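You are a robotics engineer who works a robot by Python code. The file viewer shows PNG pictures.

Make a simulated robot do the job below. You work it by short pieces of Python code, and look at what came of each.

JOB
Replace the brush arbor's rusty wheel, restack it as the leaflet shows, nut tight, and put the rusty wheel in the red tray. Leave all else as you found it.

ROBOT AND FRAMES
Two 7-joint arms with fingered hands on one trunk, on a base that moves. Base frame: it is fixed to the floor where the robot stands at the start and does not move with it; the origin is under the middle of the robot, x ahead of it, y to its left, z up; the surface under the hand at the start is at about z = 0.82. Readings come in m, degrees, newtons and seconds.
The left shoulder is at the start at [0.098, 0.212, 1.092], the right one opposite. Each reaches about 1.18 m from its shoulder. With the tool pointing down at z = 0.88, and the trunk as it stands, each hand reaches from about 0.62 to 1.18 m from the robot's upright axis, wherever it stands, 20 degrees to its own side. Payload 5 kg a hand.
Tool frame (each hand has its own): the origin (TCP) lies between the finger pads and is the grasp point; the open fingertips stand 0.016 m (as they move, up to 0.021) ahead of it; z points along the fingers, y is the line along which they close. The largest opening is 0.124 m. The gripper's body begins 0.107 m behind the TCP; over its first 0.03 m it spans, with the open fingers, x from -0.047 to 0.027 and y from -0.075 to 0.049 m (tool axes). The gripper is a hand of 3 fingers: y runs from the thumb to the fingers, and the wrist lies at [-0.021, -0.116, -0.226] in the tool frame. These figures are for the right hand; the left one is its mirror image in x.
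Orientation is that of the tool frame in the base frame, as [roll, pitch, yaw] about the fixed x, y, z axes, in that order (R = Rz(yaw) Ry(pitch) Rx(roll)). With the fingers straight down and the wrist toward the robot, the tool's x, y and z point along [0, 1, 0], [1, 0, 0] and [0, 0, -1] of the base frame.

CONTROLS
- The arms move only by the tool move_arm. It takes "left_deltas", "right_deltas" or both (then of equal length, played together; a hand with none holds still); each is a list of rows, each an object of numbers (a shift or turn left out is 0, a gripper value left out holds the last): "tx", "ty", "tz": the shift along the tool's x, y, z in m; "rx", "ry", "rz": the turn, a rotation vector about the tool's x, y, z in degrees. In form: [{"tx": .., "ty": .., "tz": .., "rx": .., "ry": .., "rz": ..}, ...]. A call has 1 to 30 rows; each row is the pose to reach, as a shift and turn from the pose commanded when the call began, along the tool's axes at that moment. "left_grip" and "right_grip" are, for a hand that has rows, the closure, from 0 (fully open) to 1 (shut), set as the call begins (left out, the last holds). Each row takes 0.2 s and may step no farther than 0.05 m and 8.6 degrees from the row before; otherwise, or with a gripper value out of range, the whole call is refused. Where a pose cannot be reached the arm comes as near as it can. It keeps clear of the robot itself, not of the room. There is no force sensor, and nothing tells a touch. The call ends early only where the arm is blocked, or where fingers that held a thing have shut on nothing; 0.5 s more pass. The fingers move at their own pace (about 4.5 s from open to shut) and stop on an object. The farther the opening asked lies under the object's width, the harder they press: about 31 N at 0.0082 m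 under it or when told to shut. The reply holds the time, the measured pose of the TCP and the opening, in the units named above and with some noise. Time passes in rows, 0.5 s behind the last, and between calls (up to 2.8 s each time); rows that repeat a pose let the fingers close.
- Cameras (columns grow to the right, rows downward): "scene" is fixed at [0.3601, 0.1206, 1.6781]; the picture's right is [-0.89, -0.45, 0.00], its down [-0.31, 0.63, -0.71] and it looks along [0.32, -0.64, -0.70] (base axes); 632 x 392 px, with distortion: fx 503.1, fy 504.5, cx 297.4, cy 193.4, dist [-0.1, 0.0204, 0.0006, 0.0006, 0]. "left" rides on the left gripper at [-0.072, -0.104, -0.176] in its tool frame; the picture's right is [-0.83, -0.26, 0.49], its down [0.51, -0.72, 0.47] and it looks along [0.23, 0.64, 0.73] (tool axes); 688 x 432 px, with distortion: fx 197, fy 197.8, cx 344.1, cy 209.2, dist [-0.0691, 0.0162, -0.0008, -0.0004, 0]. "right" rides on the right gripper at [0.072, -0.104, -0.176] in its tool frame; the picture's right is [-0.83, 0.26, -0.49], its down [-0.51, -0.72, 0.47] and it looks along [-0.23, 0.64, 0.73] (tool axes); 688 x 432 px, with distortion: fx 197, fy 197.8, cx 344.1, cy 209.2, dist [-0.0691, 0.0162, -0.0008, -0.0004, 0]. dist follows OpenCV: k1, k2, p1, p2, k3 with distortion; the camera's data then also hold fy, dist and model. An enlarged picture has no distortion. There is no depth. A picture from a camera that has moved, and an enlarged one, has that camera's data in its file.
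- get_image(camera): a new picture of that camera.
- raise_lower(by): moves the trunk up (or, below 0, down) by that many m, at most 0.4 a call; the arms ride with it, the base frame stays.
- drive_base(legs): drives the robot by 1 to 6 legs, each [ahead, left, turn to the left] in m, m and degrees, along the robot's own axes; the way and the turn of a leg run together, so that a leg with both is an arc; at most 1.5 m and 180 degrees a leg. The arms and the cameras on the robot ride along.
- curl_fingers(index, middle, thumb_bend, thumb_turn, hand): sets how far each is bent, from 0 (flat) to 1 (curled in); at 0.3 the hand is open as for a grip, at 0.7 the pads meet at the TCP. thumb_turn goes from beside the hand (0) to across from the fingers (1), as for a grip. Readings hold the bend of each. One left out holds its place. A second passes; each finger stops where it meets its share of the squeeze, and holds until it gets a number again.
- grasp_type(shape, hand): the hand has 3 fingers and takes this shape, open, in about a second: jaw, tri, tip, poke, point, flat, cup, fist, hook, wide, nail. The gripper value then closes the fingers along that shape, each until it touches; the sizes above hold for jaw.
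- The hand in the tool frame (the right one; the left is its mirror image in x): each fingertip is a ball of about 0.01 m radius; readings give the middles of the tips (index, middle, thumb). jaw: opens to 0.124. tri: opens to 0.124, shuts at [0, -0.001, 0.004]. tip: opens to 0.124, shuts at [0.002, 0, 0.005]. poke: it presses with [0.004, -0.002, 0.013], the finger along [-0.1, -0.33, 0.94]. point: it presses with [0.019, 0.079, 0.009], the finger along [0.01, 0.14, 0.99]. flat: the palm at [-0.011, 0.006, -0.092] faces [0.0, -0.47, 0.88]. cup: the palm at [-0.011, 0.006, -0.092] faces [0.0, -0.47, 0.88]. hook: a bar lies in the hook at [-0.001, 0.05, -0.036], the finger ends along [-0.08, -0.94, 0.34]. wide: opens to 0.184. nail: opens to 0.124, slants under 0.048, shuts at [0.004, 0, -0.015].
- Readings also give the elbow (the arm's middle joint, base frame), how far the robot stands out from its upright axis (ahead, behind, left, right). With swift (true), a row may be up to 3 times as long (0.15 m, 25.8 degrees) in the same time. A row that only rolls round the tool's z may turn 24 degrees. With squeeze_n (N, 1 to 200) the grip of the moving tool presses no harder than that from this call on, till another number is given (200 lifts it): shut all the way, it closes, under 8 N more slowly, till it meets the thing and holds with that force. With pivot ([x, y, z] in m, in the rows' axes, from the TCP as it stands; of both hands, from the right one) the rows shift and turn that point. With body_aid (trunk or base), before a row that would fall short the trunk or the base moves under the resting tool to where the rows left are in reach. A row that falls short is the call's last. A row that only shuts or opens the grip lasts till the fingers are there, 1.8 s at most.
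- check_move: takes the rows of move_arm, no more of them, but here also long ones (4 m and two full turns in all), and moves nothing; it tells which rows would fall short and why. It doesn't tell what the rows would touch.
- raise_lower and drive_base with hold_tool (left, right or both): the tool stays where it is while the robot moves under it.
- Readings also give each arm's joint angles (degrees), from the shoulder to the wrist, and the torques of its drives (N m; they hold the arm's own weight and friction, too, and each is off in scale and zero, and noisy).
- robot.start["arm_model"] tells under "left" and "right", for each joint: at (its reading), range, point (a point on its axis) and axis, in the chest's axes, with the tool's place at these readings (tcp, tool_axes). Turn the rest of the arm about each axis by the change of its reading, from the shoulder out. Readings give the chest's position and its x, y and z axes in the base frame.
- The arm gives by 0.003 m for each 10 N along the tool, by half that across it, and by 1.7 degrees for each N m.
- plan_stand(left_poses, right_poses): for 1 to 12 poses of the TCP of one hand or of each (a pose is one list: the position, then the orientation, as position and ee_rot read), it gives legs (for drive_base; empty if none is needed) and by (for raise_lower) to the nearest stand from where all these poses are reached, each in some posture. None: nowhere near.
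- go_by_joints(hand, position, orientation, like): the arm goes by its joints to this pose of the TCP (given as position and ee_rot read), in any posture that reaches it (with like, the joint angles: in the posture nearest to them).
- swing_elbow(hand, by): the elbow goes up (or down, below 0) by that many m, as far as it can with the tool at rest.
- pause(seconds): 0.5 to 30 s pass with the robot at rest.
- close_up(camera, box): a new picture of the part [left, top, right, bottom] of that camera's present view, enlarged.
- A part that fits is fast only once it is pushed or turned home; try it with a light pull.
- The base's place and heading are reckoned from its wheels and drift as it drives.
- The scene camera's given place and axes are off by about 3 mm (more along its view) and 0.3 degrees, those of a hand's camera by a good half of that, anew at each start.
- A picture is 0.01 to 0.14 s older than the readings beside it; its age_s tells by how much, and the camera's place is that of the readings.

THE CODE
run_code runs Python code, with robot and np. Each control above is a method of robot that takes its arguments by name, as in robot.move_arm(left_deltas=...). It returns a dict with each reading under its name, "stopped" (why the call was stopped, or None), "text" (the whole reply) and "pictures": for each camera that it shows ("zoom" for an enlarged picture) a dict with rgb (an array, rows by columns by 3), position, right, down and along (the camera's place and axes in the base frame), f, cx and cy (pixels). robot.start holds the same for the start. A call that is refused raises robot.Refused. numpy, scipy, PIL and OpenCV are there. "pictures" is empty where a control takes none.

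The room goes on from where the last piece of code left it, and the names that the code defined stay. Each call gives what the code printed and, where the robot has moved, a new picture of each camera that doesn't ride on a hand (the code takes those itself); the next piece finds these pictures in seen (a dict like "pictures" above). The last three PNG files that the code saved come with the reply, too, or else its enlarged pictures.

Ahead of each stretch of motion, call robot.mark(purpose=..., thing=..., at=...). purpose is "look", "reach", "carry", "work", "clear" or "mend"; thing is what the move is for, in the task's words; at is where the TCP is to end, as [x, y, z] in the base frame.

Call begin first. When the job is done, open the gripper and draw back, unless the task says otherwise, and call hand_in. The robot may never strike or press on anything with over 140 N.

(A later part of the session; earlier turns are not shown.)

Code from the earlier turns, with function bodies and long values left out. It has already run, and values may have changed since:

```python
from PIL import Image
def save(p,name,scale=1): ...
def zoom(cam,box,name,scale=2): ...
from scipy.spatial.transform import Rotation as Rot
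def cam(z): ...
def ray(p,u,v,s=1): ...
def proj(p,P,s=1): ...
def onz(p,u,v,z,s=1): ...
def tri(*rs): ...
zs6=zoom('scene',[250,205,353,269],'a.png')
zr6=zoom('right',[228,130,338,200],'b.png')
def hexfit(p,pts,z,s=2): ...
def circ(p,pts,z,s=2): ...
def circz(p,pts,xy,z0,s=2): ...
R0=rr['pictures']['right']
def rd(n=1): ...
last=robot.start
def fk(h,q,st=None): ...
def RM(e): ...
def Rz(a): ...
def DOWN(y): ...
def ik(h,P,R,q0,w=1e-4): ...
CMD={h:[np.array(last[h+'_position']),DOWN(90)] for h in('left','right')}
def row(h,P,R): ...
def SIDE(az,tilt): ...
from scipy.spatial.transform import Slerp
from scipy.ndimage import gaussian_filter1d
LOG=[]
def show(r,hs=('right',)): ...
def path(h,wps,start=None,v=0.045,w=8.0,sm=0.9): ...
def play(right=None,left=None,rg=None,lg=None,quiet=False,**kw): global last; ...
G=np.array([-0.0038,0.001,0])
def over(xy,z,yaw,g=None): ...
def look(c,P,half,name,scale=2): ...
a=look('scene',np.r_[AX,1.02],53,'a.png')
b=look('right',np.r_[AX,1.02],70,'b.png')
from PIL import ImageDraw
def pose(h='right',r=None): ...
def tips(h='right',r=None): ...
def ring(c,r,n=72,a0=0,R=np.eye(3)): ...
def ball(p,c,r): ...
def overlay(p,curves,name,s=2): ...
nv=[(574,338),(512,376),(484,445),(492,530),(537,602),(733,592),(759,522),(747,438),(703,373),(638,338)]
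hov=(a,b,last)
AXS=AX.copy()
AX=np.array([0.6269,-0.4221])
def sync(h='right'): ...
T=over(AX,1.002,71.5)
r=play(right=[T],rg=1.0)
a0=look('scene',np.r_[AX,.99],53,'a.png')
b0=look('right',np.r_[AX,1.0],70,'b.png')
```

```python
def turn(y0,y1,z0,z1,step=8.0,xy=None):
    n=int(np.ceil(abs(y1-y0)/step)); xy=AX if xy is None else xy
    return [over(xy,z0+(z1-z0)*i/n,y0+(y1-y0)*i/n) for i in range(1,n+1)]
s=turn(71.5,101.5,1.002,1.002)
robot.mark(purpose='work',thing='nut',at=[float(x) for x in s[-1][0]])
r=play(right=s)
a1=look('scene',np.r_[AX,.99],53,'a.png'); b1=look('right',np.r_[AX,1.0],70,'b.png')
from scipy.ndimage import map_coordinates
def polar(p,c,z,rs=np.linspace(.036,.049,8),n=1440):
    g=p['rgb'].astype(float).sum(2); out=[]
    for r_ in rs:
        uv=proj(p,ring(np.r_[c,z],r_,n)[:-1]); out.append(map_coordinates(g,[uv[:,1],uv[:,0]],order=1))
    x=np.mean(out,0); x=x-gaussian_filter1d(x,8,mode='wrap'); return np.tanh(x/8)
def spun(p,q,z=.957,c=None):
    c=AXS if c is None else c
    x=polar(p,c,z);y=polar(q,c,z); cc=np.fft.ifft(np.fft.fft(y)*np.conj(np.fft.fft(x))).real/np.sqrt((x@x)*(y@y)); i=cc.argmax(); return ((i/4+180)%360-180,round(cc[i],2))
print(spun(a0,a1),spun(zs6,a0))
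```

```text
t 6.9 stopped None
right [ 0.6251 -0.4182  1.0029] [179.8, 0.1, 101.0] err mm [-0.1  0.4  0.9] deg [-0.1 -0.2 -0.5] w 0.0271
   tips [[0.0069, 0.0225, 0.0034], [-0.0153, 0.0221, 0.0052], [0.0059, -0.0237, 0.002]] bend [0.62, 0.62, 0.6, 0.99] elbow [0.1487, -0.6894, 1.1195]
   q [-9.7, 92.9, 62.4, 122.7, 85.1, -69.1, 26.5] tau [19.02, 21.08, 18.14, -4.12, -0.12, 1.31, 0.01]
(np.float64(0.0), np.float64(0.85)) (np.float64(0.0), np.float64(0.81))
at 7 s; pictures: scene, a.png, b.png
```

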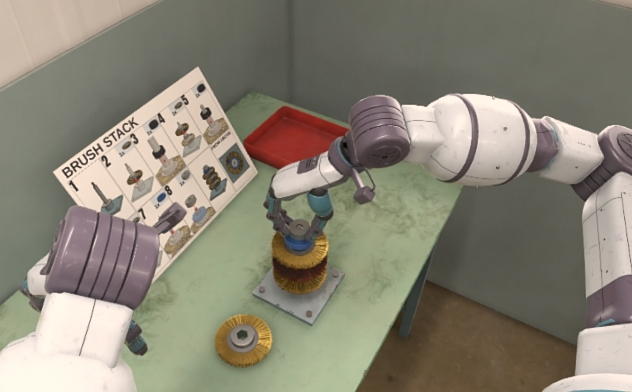

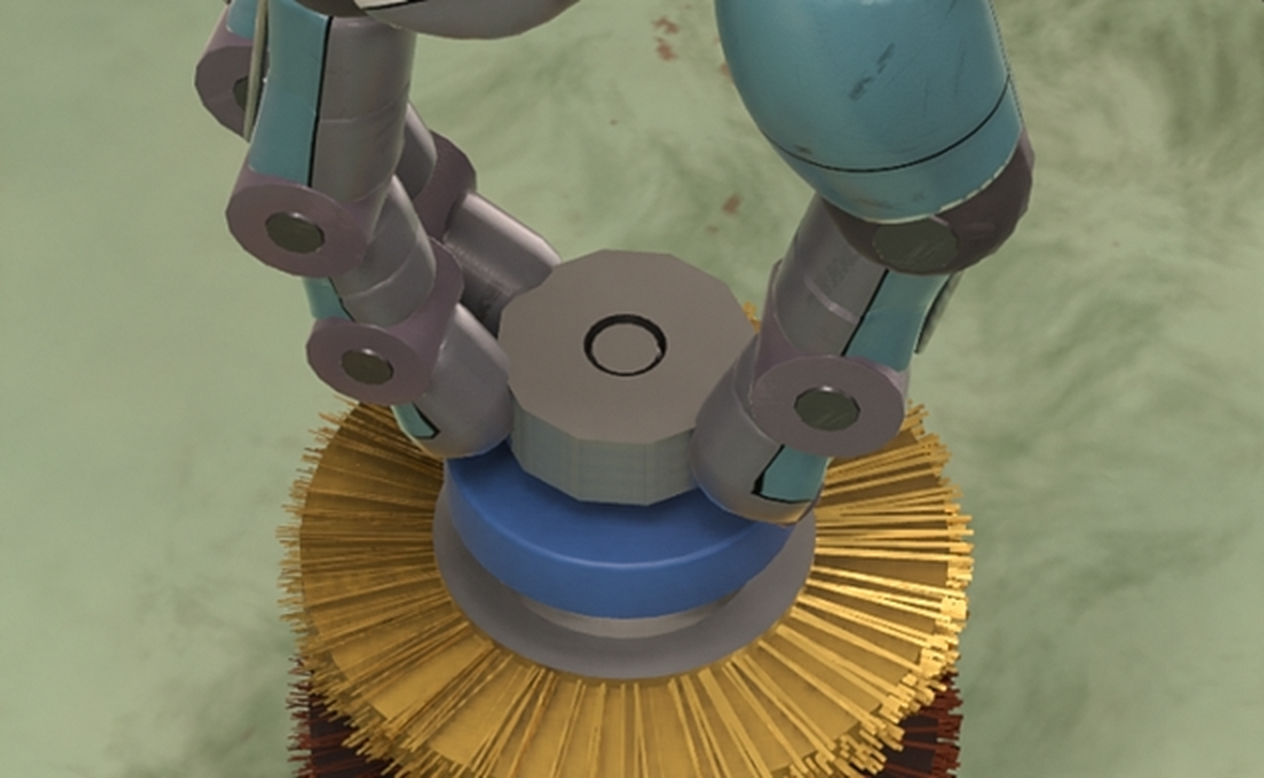

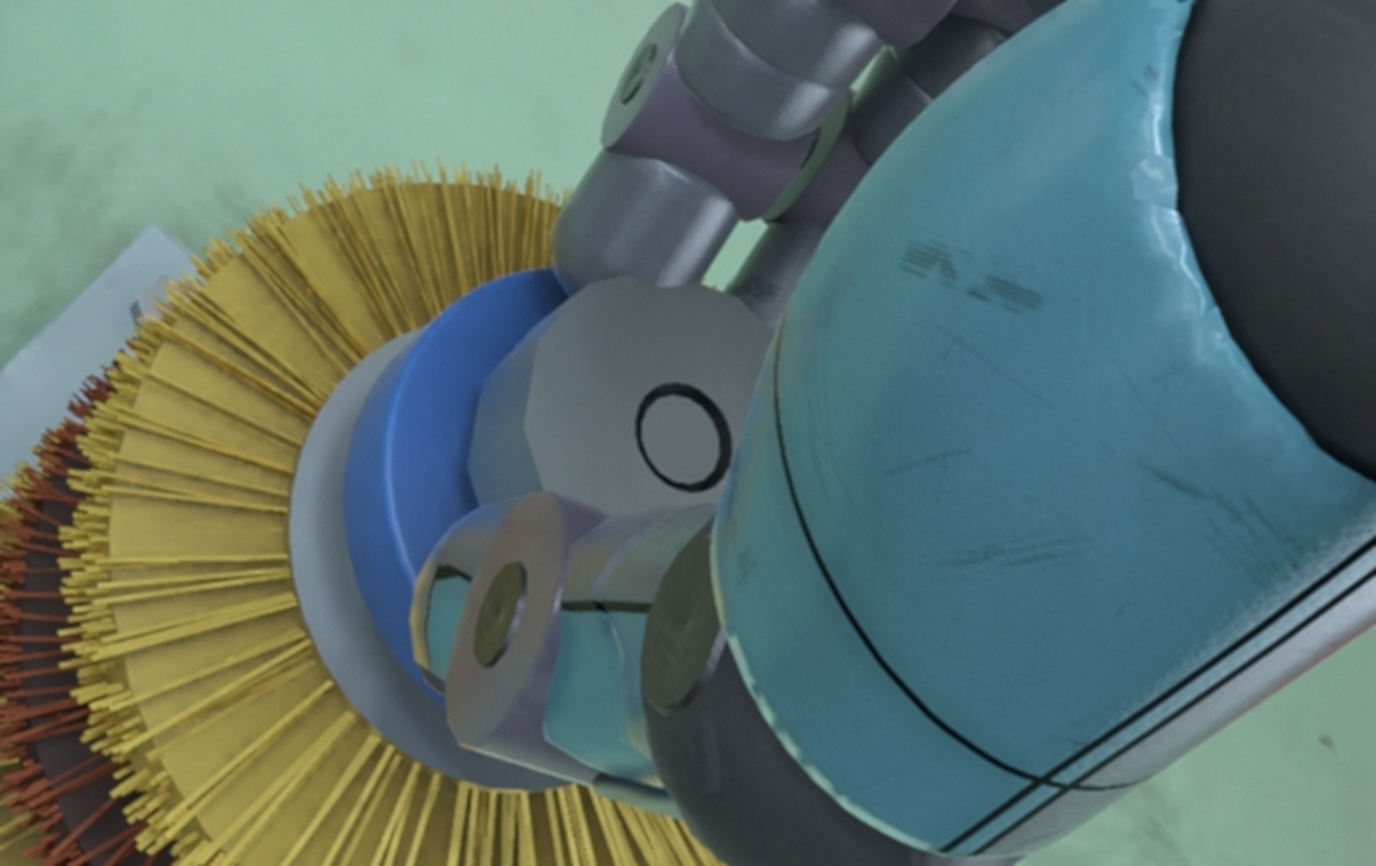

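```python
s=turn(101.5,149.5,1.002,1.0023)
robot.mark(purpose='work',thing='nut',at=[float(x) for x in s[-1][0]])
r=play(right=s)
a2=look('scene',np.r_[AX,.99],53,'a.png'); b2=look('right',np.r_[AX,1.0],70,'b.png')
print(spun(a0,a2)); print([x for x in r['text'].split('\n') if 'allow' in x])
```

```text
t 8.6 stopped None
right [ 0.6212 -0.4181  1.0019] [180.0, 0.0, 149.6] err mm [-1.9  2.9 -0.4] deg [-0.   0.   0.1] w 0.0278
   tips [[0.0092, 0.0199, 0.0048], [-0.0165, 0.0235, 0.005], [-0.0007, -0.0253, 0.0025]] bend [0.64, 0.61, 0.6, 1.0] elbow [0.1766, -0.6822, 1.1378]
   q [-14.5, 96.7, 63.8, 108.8, 119.7, -70.4, -35.9] tau [22.97, 18.89, 19.57, -6.52, -0.69, 2.64, -0.18]
(np.float64(0.0), np.float64(0.78))
["right joints allow a turn about the tool's z of: [210.0, -140.0]"]
at 9 s; pictures: scene, a.png, b.png
```

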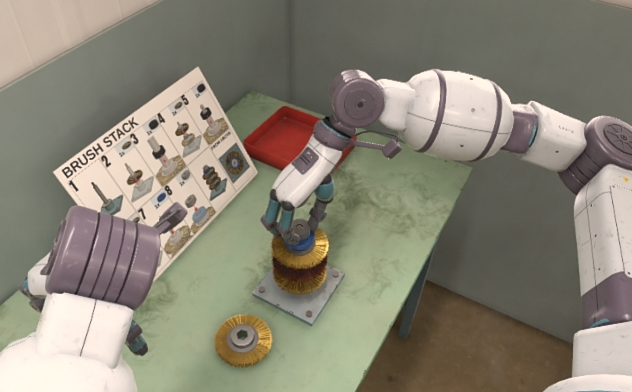

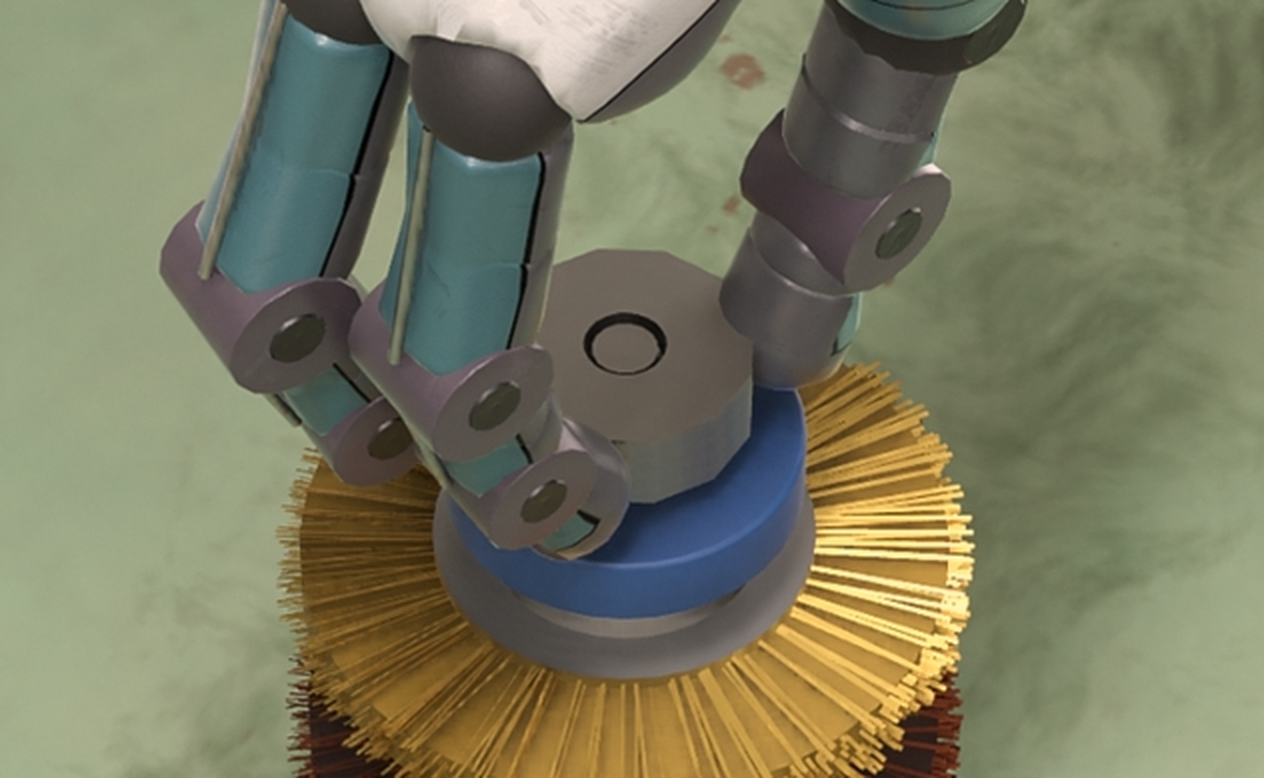

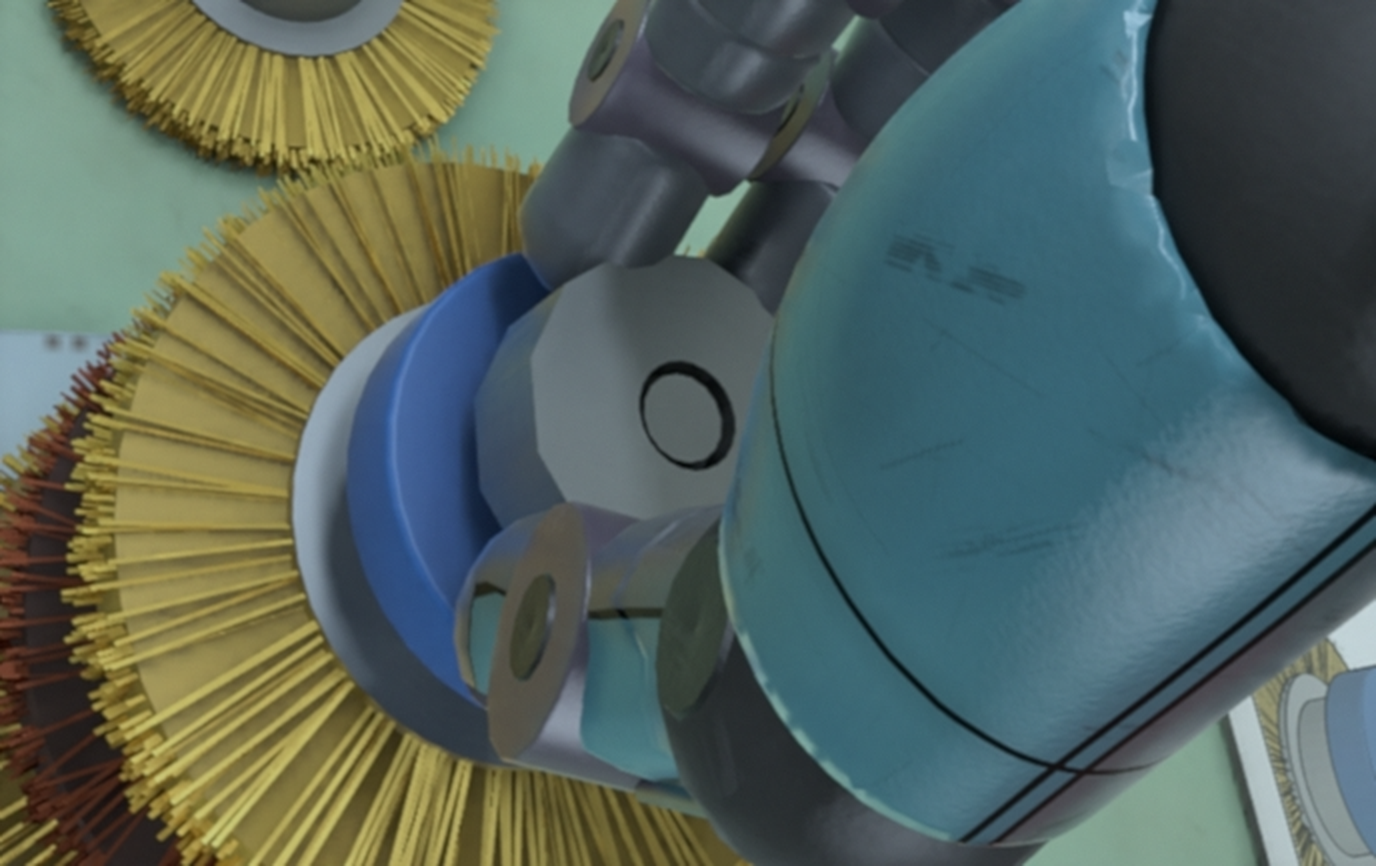

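```python
def camR(p):
    M=np.stack([p['right'],p['down'],p['along']],1); U,_,V=np.linalg.svd(M); return U@V
pics=[(R0,robot.start),(hov[1],hov[2]),(b0,LOG[2][0]),(b1,LOG[3][0]),(b2,LOG[4][0])]
MR=Rot.from_matrix([pose('right',r)[1].T@camR(p) for p,r in pics]).mean().as_matrix()
mt=np.array([(camR(p)@MR.T).T@(p['position']-pose('right',r)[0]) for p,r in pics]); print(mt); MT=mt.mean(0)
def tool(p=None):
    p=p or robot.get_image(camera='right')['pictures']['right']; R=camR(p)@MR.T; return p['position']-R@MT,R
cm=[None,LOG[0][1],LOG[2][1],LOG[3][1],LOG[4][1]]
for (p,r),c in zip(pics,cm):
    t,R=tool(p); print(t,Rot.from_matrix(R).as_euler('xyz',degrees=True),'read',pose('right',r)[0],'fk',fk('right',r['right_joint angles'],r)[0],'cmd',c and c['right'][0])
obs=[(zr6,(770,288),0),(hov[1],(626,482),0),(b0,(688.5,445),0),(b1,(684,437),0.0001),(b2,(687,415),0.0004)]
for p,uv,dz in obs:
    P=onz(p,*uv,1.0027+dz,2); t,R=tool(p); print(P,R.T@(P-t))
```

```text
[[ 0.0723 -0.105  -0.1775]
 [ 0.0723 -0.1044 -0.1752]
 [ 0.0716 -0.1047 -0.1766]
 [ 0.073  -0.1045 -0.1749]
 [ 0.0735 -0.1045 -0.1767]]
[ 0.4148 -0.5555  1.1258] [-179.8779    0.137    89.9876] read [ 0.4151 -0.5552  1.1244] fk [ 0.4163 -0.5553  1.1235] cmd None
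[ 0.6261 -0.4172  1.0452] [-179.8543   -0.0461   71.8245] read [ 0.626  -0.4169  1.0462] fk [ 0.6272 -0.4183  1.0458] cmd [ 0.6272 -0.4169  1.045 ]
[ 0.6269 -0.4177  1.0009] [179.9894  -0.0775  71.8434] read [ 0.6273 -0.4169  1.0005] fk [ 0.6286 -0.4178  1.0007] cmd [ 0.6272 -0.4182  1.002 ]
[ 0.6251 -0.4177  1.0016] [179.7087  -0.0596 101.0064] read [ 0.6251 -0.4182  1.0029] fk [ 0.6268 -0.4182  1.0009] cmd [ 0.6252 -0.4186  1.002 ]
[ 0.6205 -0.4175  1.0024] [179.8338   0.0461 149.5388] read [ 0.6212 -0.4181  1.0019] fk [ 0.6201 -0.4192  1.0011] cmd [ 0.6231 -0.421   1.0023]
[ 0.626  -0.4208  1.0027] [0.135  0.2115 0.1223]
[ 0.6244 -0.4202  1.0027] [-0.0034 -0.0006  0.0425]
[ 0.6239 -0.4205  1.0027] [-0.0036 -0.002  -0.0018]
[ 0.6237 -0.4214  1.0028] [-0.0034 -0.0021 -0.0012]
[ 0.6255 -0.4219  1.0031] [-0.0065 -0.0013 -0.0007]
at 9 s; pictures: none, as the robot has not moved
```

```python
def tp():
    t,R=tool(); print('tool',t,Rot.from_matrix(R).as_euler('xyz',degrees=True).round(2),'err mm',((t-CMD['right'][0])*1e3).round(1)); return t,R
tp();tp()
b3=look('right',np.r_[AX,1.0],70,'b.png')
print(cam(b2),cam(b3))
r=robot.check_move(right_deltas=[{'tx':0}]); print(r['text'],r.keys()); print(tips())
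print(last['text'])
```

```text
tool [ 0.6205 -0.4175  1.0024] [179.83   0.05 149.54] err mm [-2.7  3.5  0.1]
tool [ 0.6205 -0.4175  1.0024] [179.83   0.05 149.54] err mm [-2.7  3.5  0.1]
{'position': array([ 0.5045, -0.4713,  1.1782]), 'right': array([ 0.8476, -0.1975,  0.4925]), 'down': array([ 0.0715, -0.8772, -0.4747]), 'along': array([ 0.5258,  0.4376, -0.7295]), 'f': 945.7, 'cx': 314.2, 'cy': -7.9, 'age_s': 0.091} {'position': array([ 0.5045, -0.4713,  1.1782]), 'right': array([ 0.8476, -0.1975,  0.4925]), 'down': array([ 0.0715, -0.8772, -0.4747]), 'along': array([ 0.5258,  0.4376, -0.7295]), 'f': 945.7, 'cx': 314.2, 'cy': -7.9, 'age_s': 0.091}
every row is in reach
right fingertips at the last pose, as now bent (base frame): [[0.627, -0.399, 0.997], [0.651, -0.409, 0.996], [0.613, -0.443, 0.998]] dict_keys(['stopped', 'text', 'every row is in reach', 'right fingertips at the last pose, as now bent (base frame)', 'pictures'])
[[ 0.6233 -0.3963  0.9971]
 [ 0.6473 -0.4062  0.9969]
 [ 0.609  -0.4403  0.9994]]
t: 8.6
left_position: [0.7567, -0.0684, 1.1038]
left_ee_rot: [180.0, -0.1, 90.0]
left_width: 0.1236
left_shape: jaw
left_bend: [0.3, 0.3, 0.3, 0.97]
left_fingertips: [[-0.0102, 0.0714, 0.0039], [0.0154, 0.0724, 0.0053], [-0.0005, -0.0716, 0.0021]]
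left_joint angles: [120.0, 14.2, -52.4, 100.1, 48.9, -115.2, 62.0]
left_joint torques: [48.51, -2.52, 15.38, 2.41, -1.46, 1.47, -0.07]
left_elbow: [0.5714, 0.3001, 1.0652]
right_position: [0.6212, -0.4181, 1.0019]
right_ee_rot: [180.0, 0.0, 149.6]
right_width: 0.0278
right_shape: jaw
right_bend: [0.64, 0.61, 0.6, 1.0]
right_fingertips: [[0.0092, 0.0199, 0.0048], [-0.0165, 0.0235, 0.005], [-0.0007, -0.0253, 0.0025]]
right_joint angles: [-14.5, 96.7, 63.8, 108.8, 119.7, -70.4, -35.9]
right_joint torques: [22.97, 18.89, 19.57, -6.52, -0.69, 2.64, -0.18]
right_elbow: [0.1766, -0.6822, 1.1378]
right joints allow a turn about the tool's z of: [210.0, -140.0]
trunk travel left (down, up): [-0.281, 0.283]
robot x, y, heading: [-0.0004, 0.0017, 0.0]
stands out: [0.852, 0.297, 0.386, 0.761]
chest position: [0.08, -0.0, 1.1036]
chest axes: [[0.8106, -0.0005, -0.5856], [0.0002, 1.0, -0.0006], [0.5856, 0.0003, 0.8106]]
at 9 s; pictures: scene, b.png
```

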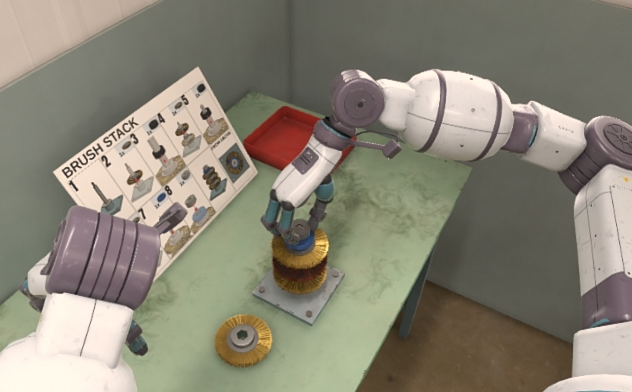

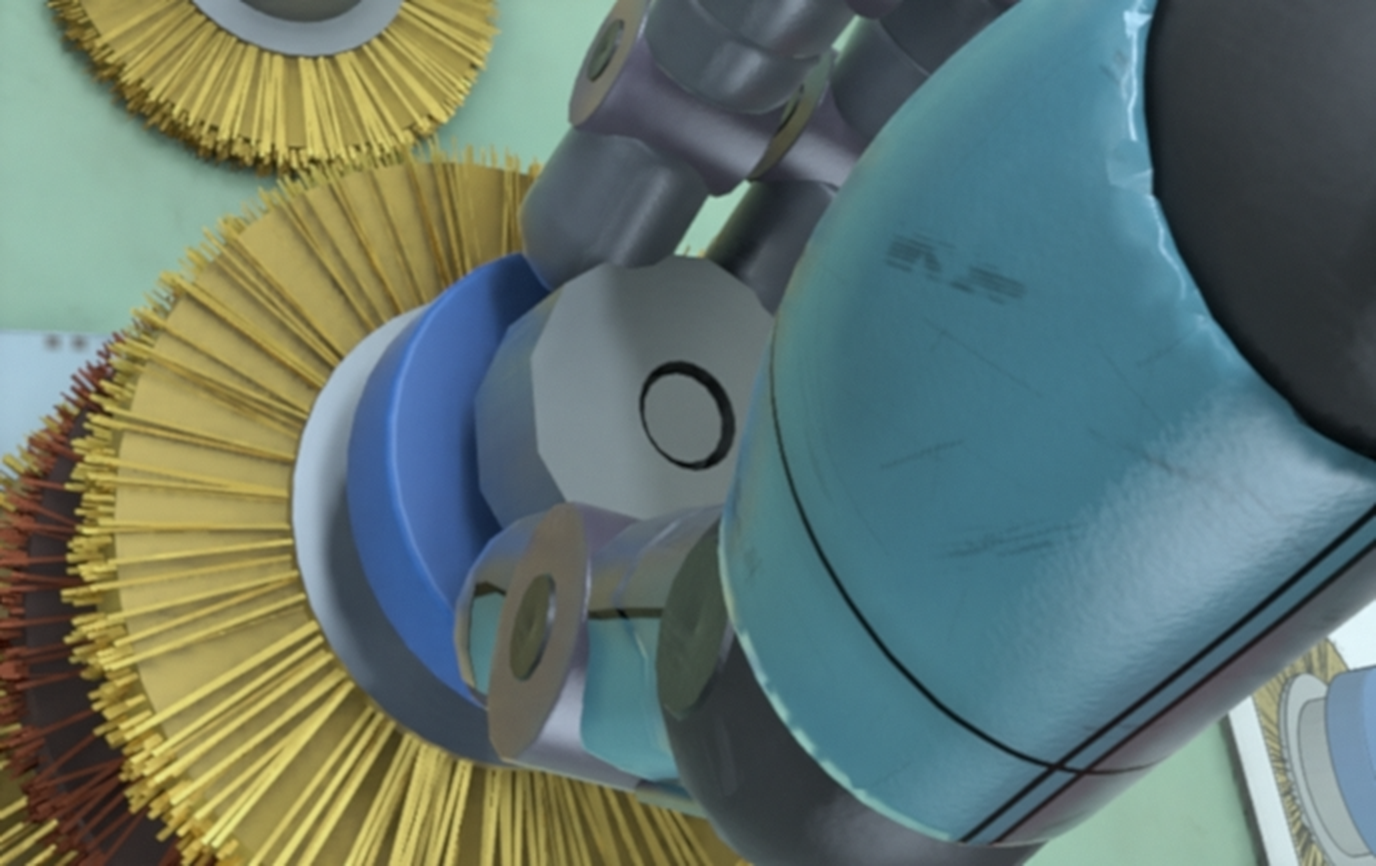

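```python
def cmdpose(h='right',n=10):
    key=h+' fingertips at the last pose, as now bent (base frame)'; tt=np.array(last[h+'_fingertips']); rng=np.random.default_rng(1);X=[];Y=[]
    for i in range(n):
        d=rng.uniform(-.25,.25,3)
        for sg in(1,-1):
            e=sg*d+rng.uniform(-.001,.001,3)
            r=robot.check_move(**{h+'_deltas':[dict(tx=float(e[0]),ty=float(e[1]),tz=float(e[2]))]}); X.append(tt.mean(0)+e);Y.append(np.mean(r[key],0))
    X=np.array(X);Y=np.array(Y);R=Rot.align_vectors(Y-Y.mean(0),X-X.mean(0))[0].as_matrix(); p=Y.mean(0)-R@X.mean(0)
    print('cmd',p,Rot.from_matrix(R).as_euler('xyz',degrees=True).round(2),'vs mine mm',((p-CMD[h][0])*1e3).round(1),'res',np.abs(X@R.T+p-Y).max().round(4)); return [p,R]
CMD['right']=cmdpose()
def cc(r=None,h='right'):
    t=np.array((r or last)[h+'_fingertips'])[:,:2]; A=2*(t[1:]-t[0]); b=(t[1:]**2).sum(1)-(t[0]**2).sum(); c=np.linalg.solve(A,b); return c,np.linalg.norm(t[0]-c)
for i in(2,3,4):
    c,rad=cc(LOG[i][0]);p,R=pose('right',LOG[i][0]);print(c,rad,p+R@np.r_[c,0])
AX=np.array([0.6261,-0.4216]); G=np.array([-0.006,0,0])
s=turn(149.5,245,1.002,1.0026,step=14)
robot.mark(purpose='work',thing='nut',at=[float(x) for x in s[-1][0]])
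try: r=play(right=s,squeeze_n=14)
except robot.Refused as e: print('refused',e)
tp(); c,rad=cc();p,R=pose();print(c,rad,p+R@np.r_[c,0])
a3=look('scene',np.r_[AXS,.99],53,'a.png'); b3=look('right',np.r_[AX,1.0],70,'b.png')
```

```text
cmd [ 0.6249 -0.4209  1.001 ] [-179.98    0.01  149.49] vs mine mm [ 1.8  0.1 -1.3] res 0.0005
[-0.0049  0.0002] 0.026129053953689984 [ 0.626  -0.4216  1.0005]
[-0.0038 -0.0004] 0.025254158485606762 [ 0.6255 -0.422   1.0029]
[-0.0067 -0.0003] 0.025722157106991373 [ 0.6269 -0.4218  1.0019]
refused row 1 steps farther than a row can; nothing moved
tool [ 0.6205 -0.4175  1.0024] [179.83   0.05 149.54] err mm [-4.4  3.4  1.4]
[-0.0067 -0.0003] 0.025722157106991373 [ 0.6269 -0.4218  1.0019]
at 9 s; pictures: scene, a.png, b.png
```

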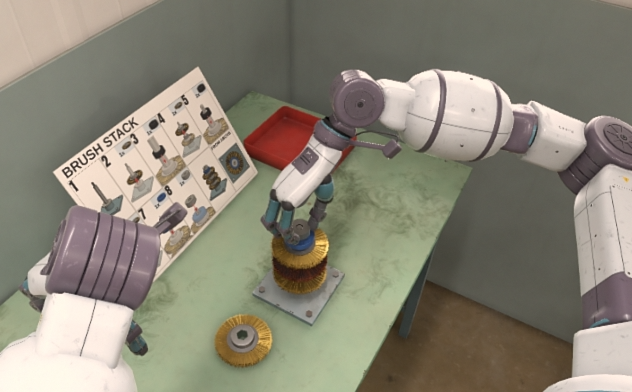

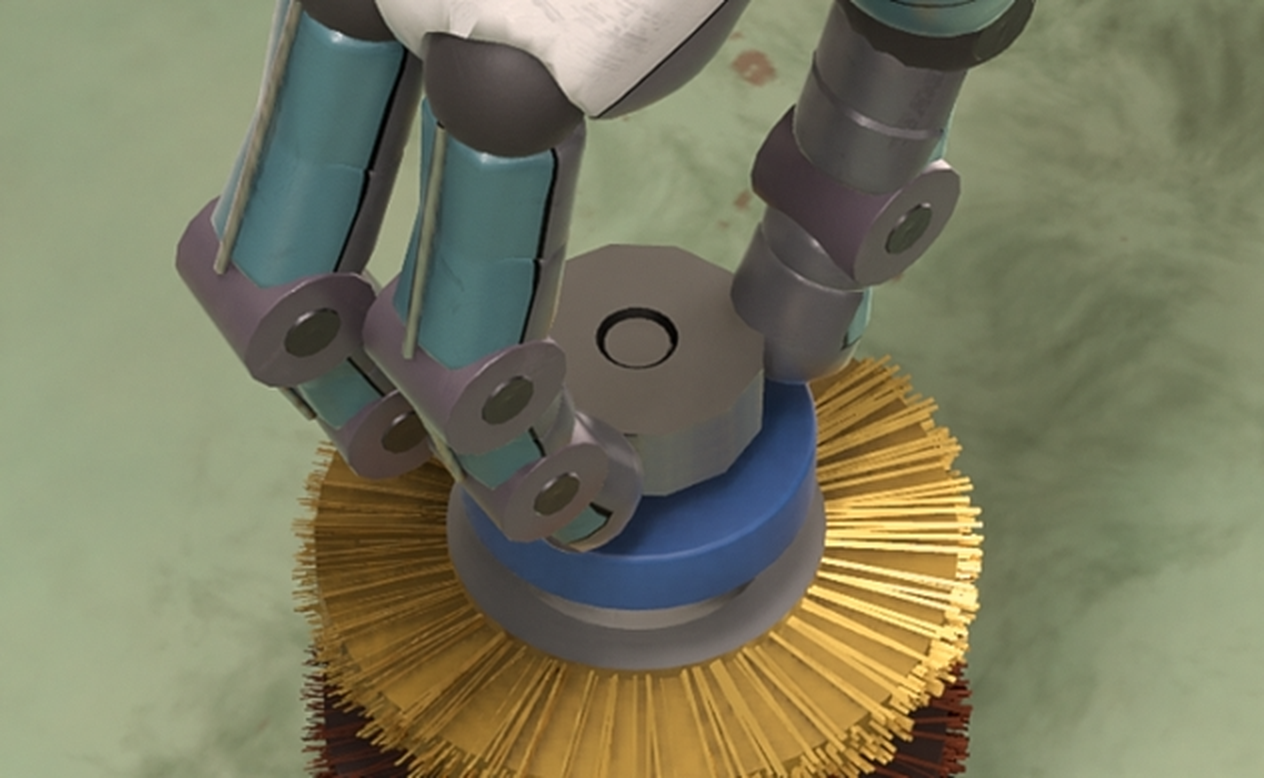

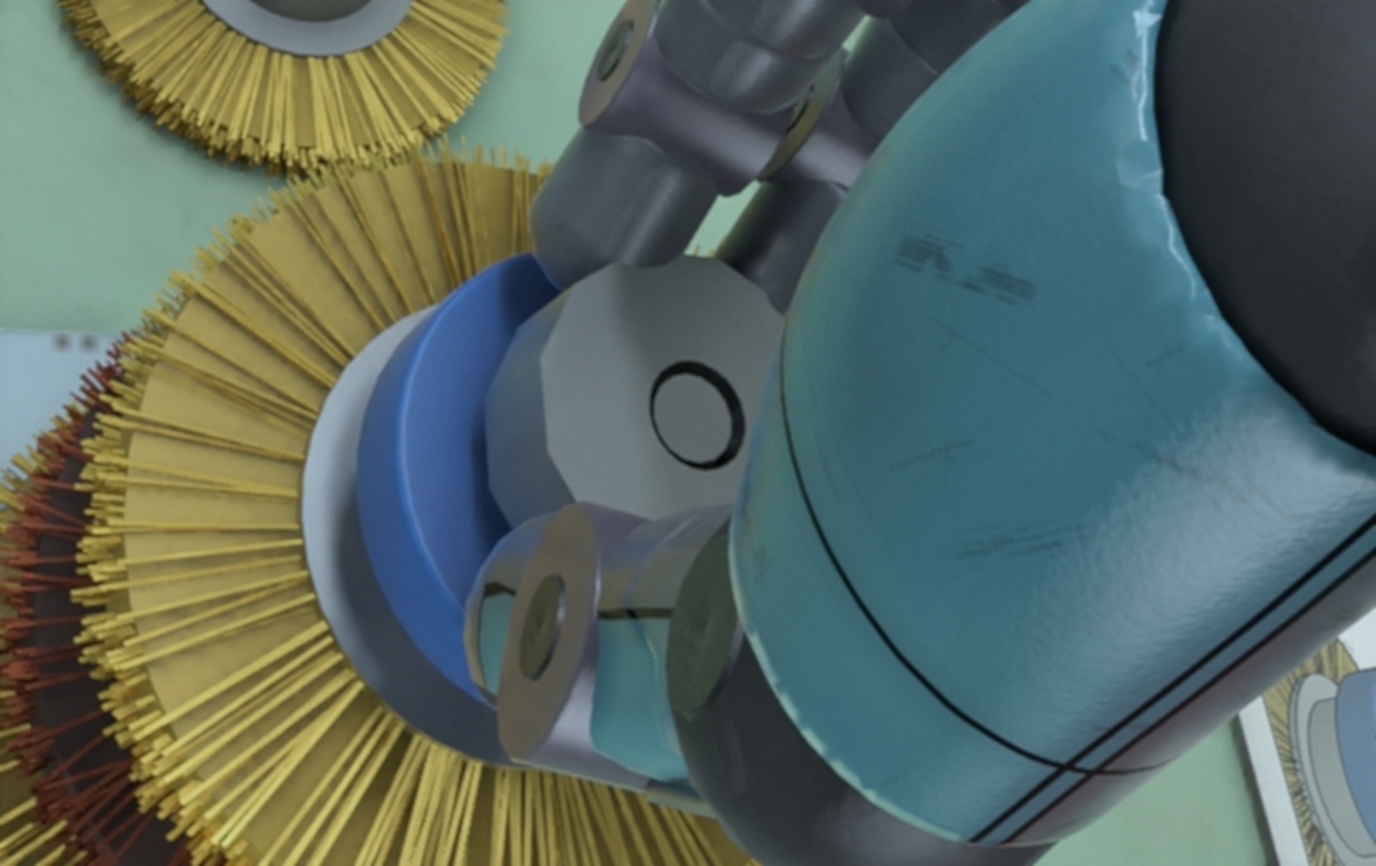

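```python
def spin(ys,zs,rg=None,quiet=False,xy=None,**kw):
    """rows that roll about the grip centre G, which stays on the axis"""
    global last
    xy=AX if xy is None else xy
    p0,R0=CMD['right']; y0=np.degrees(np.arctan2(R0[1,0],R0[0,0])); y0+=360*round((ys[0]-y0)/360); rows=[]
    for y,z in zip(ys,np.broadcast_to(zs,len(ys))):
        t=R0.T@(np.r_[xy,z]-(p0+R0@G)); rows.append(dict(tx=float(t[0]),ty=float(t[1]),tz=float(t[2]),rz=float(y0-y)))
    a=dict(kw); 
    if rg is not None:a['right_grip']=float(rg)
    r=robot.move_arm(right_deltas=rows,pivot=[float(x) for x in G],**a); last=r
    R=R0@Rz(y0-y); CMD['right']=[np.r_[xy,z]-R@G,R]
    LOG.append(({k:v for k,v in r.items() if k!='pictures'},{h:list(CMD[h]) for h in CMD}))
    if not quiet or r['stopped']: show(r)
    if r['stopped']: print(r['text'])
    return r
ys=[156]+list(np.linspace(156,245,7)[1:])
robot.mark(purpose='work',thing='nut',at=[float(x) for x in over(AX,1.002,245)[0]])
try: r=spin(ys,1.002,squeeze_n=14)
except robot.Refused as e:
    print('refused',e); r=play(right=turn(149.5,245,1.0016,1.0022,step=8.3),squeeze_n=14)
tp(); c,rad=cc();p,R=pose();print(c,rad,p+R@np.r_[c,0])
a3=look('scene',np.r_[AXS,.99],53,'a.png'); b3=look('right',np.r_[AX,1.0],70,'b.png')
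```

```text
t 10.4 stopped None
right [ 0.6239 -0.4278  1.0026] [179.9, 0.4, -115.2] err mm [ 0.3 -0.8  0.6] deg [ 0.4 -0.1 -0.2] w 0.0284
   tips [[0.0092, 0.0199, 0.0048], [-0.0165, 0.0235, 0.005], [-0.0009, -0.0258, 0.0026]] bend [0.64, 0.61, 0.6, 1.0] elbow [0.3241, -0.6198, 1.2022]
   q [-24.9, 117.8, 65.9, 90.5, 134.4, -114.0, -121.9] tau [33.75, 13.03, 17.96, -3.59, 1.38, -1.01, 0.13]
tool [ 0.6237 -0.4273  1.0036] [ 179.78    0.5  -115.17] err mm [ 0.1 -0.2  1.6]
[-0.0068 -0.0005] 0.02593417790349613 [ 0.6273 -0.4219  1.0026]
at 10 s; pictures: scene, a.png, b.png
```

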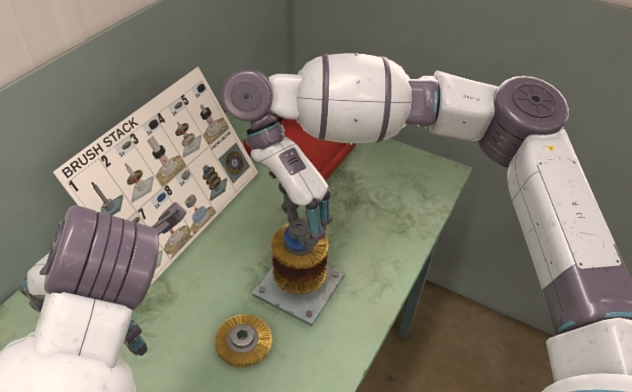

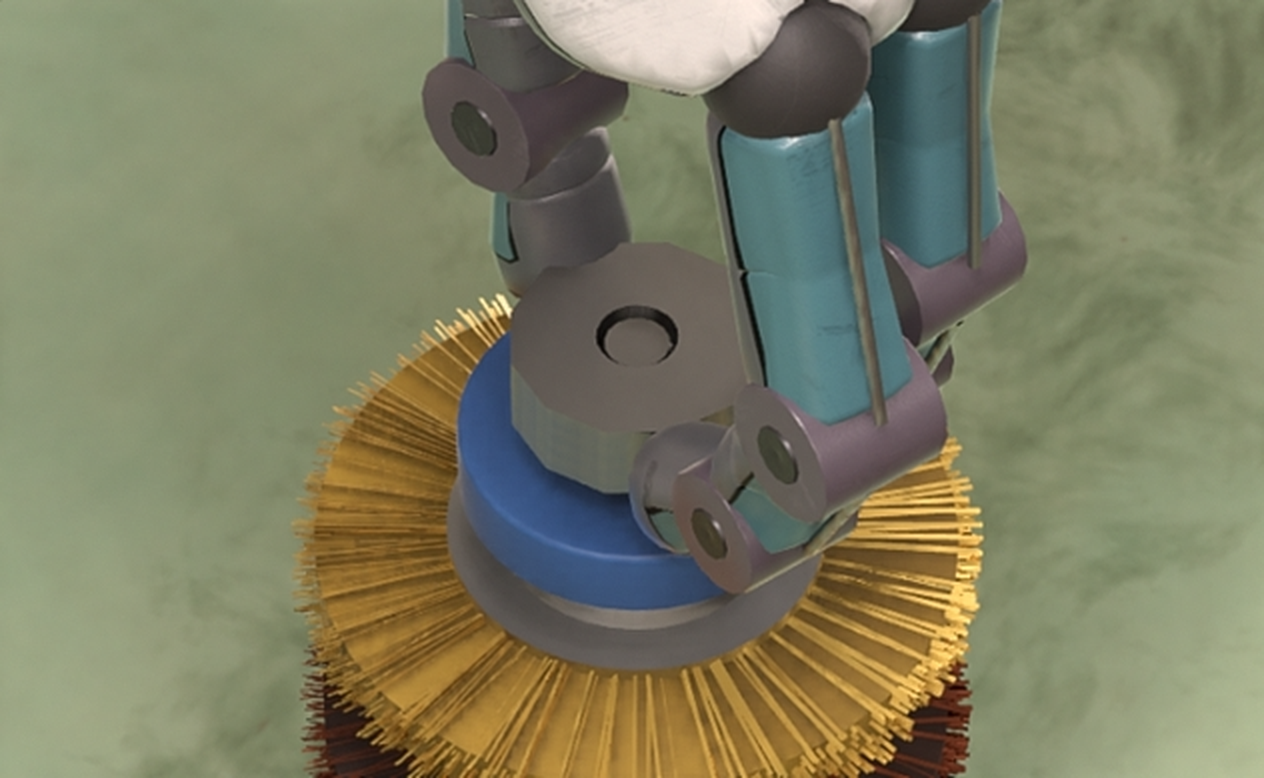

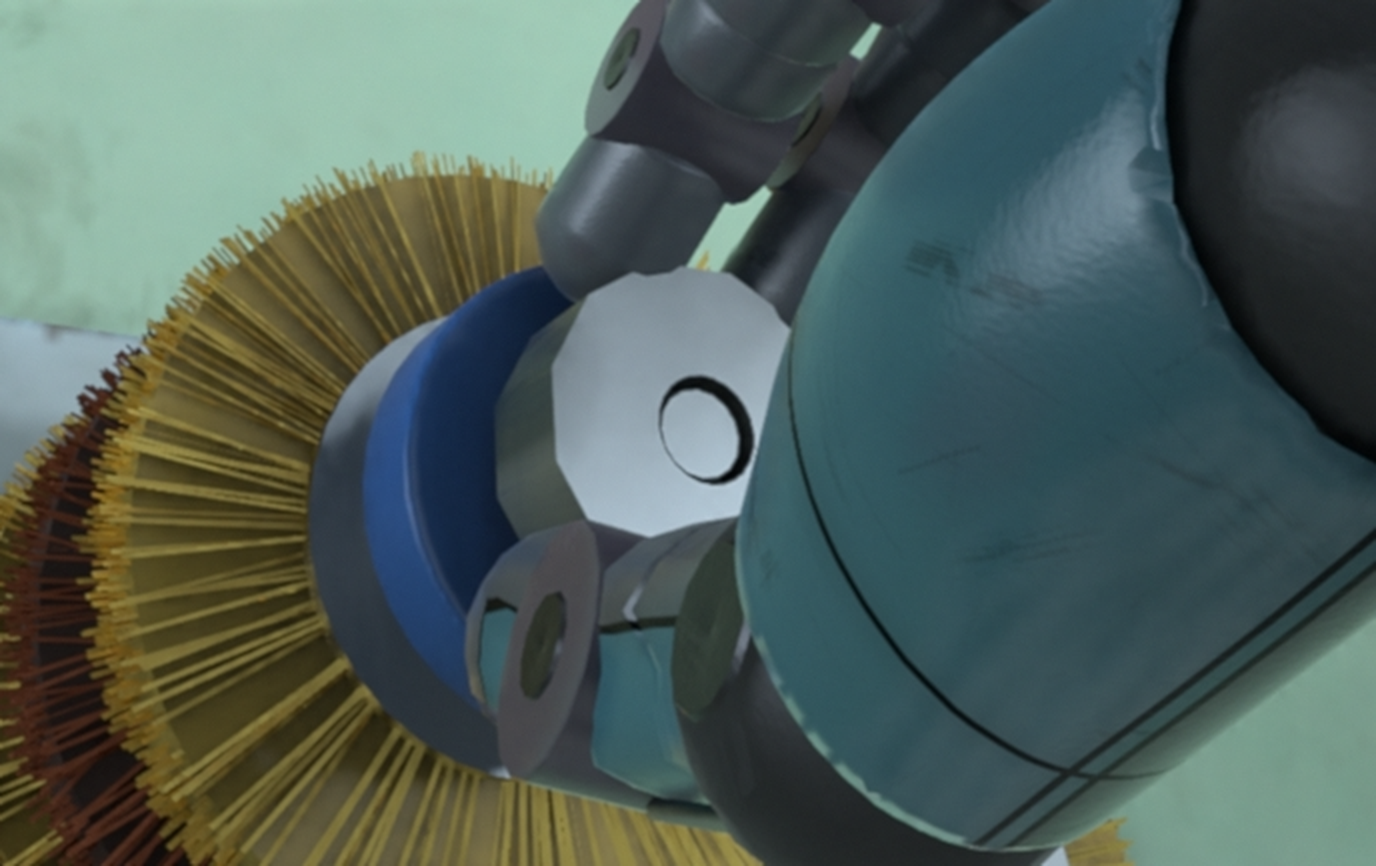

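```python
AX=np.array([0.6264,-0.4218]); G=np.array([-0.0046,0,0])
def prof(y0,y1,step=20):
    sg=np.sign(y1-y0); n=int(np.ceil((abs(y1-y0)-16)/step)); return [y0,y0+8*sg]+list(np.linspace(y0+8*sg,y1-8*sg,n+1)[1:])+[y1]
def back(y0,y1,z0,z1,rg=0.6):
    ys=prof(y0,y1,22.5); return spin(ys,[z0]*(len(ys)-1)+[z1],rg=rg,quiet=True)
def stroke(y0,y1,z0,z1,sq=14,step=19):
    ys=prof(y0,y1,step); return spin(ys,[z0]+[(z0+z1)/2]*(len(ys)-2)+[z1],rg=1.0,squeeze_n=sq)
def nutlook():
    global a3,b3
    tp(); c,rad=cc();p,R=pose();print(c,rad,p+R@np.r_[c,0])
    a3=look('scene',np.r_[AXS,.99],53,'a.png'); b3=look('right',np.r_[AX,1.0],70,'b.png')
robot.mark(purpose='work',thing='nut',at=[float(x) for x in over(AX,1.0045,245)[0]])
r=back(245,5,1.0025,1.003); show(r); tp()
if not r['stopped']:
    bo=look('right',np.r_[AX,1.0],70,'c.png')
    r=stroke(5,245,1.003,1.0048); nutlook()
```

```text
t 14.2 stopped None
right [ 0.631  -0.4221  1.0027] [179.9, -0.1, 4.9] err mm [ 0.  -0.7 -0.3] deg [-0.1 -0.1 -0.1] w 0.0509
   tips [[0.0083, 0.0344, 0.0036], [-0.0162, 0.035, 0.0052], [0.0007, -0.036, 0.0027]] bend [0.54, 0.54, 0.53, 1.0] elbow [0.2804, -0.6132, 1.2776]
   q [-3.2, 120.1, 46.3, 119.2, 84.2, -106.9, 131.2] tau [27.36, 16.92, 16.94, -6.42, -0.73, -0.71, 0.09]
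tool [ 0.63   -0.4208  1.0042] [179.97  -0.07   5.06] err mm [-1.   0.6  1.2]
t 18.8 stopped None
right [ 0.6241 -0.4263  1.0041] [179.7, 0.3, -115.0] err mm [-0.4 -0.3 -0.7] deg [0.4 0.1 0. ] w 0.0285
   tips [[0.0076, 0.022, 0.0052], [-0.0143, 0.023, 0.0046], [0.0001, -0.0261, 0.0024]] bend [0.62, 0.61, 0.6, 1.0] elbow [0.3213, -0.6068, 1.242]
   q [-15.0, 121.1, 51.5, 90.4, 138.3, -109.9, -126.5] tau [33.89, 16.54, 18.61, -5.47, 1.55, -0.83, 0.06]
tool [ 0.6231 -0.4257  1.0038] [ 179.9     0.31 -115.07] err mm [-1.4  0.2 -1. ]
[-0.0044 -0.0008] 0.025736904823847866 [ 0.6267 -0.4226  1.0041]
at 19 s; pictures: scene, c.png, a.png, b.png
```

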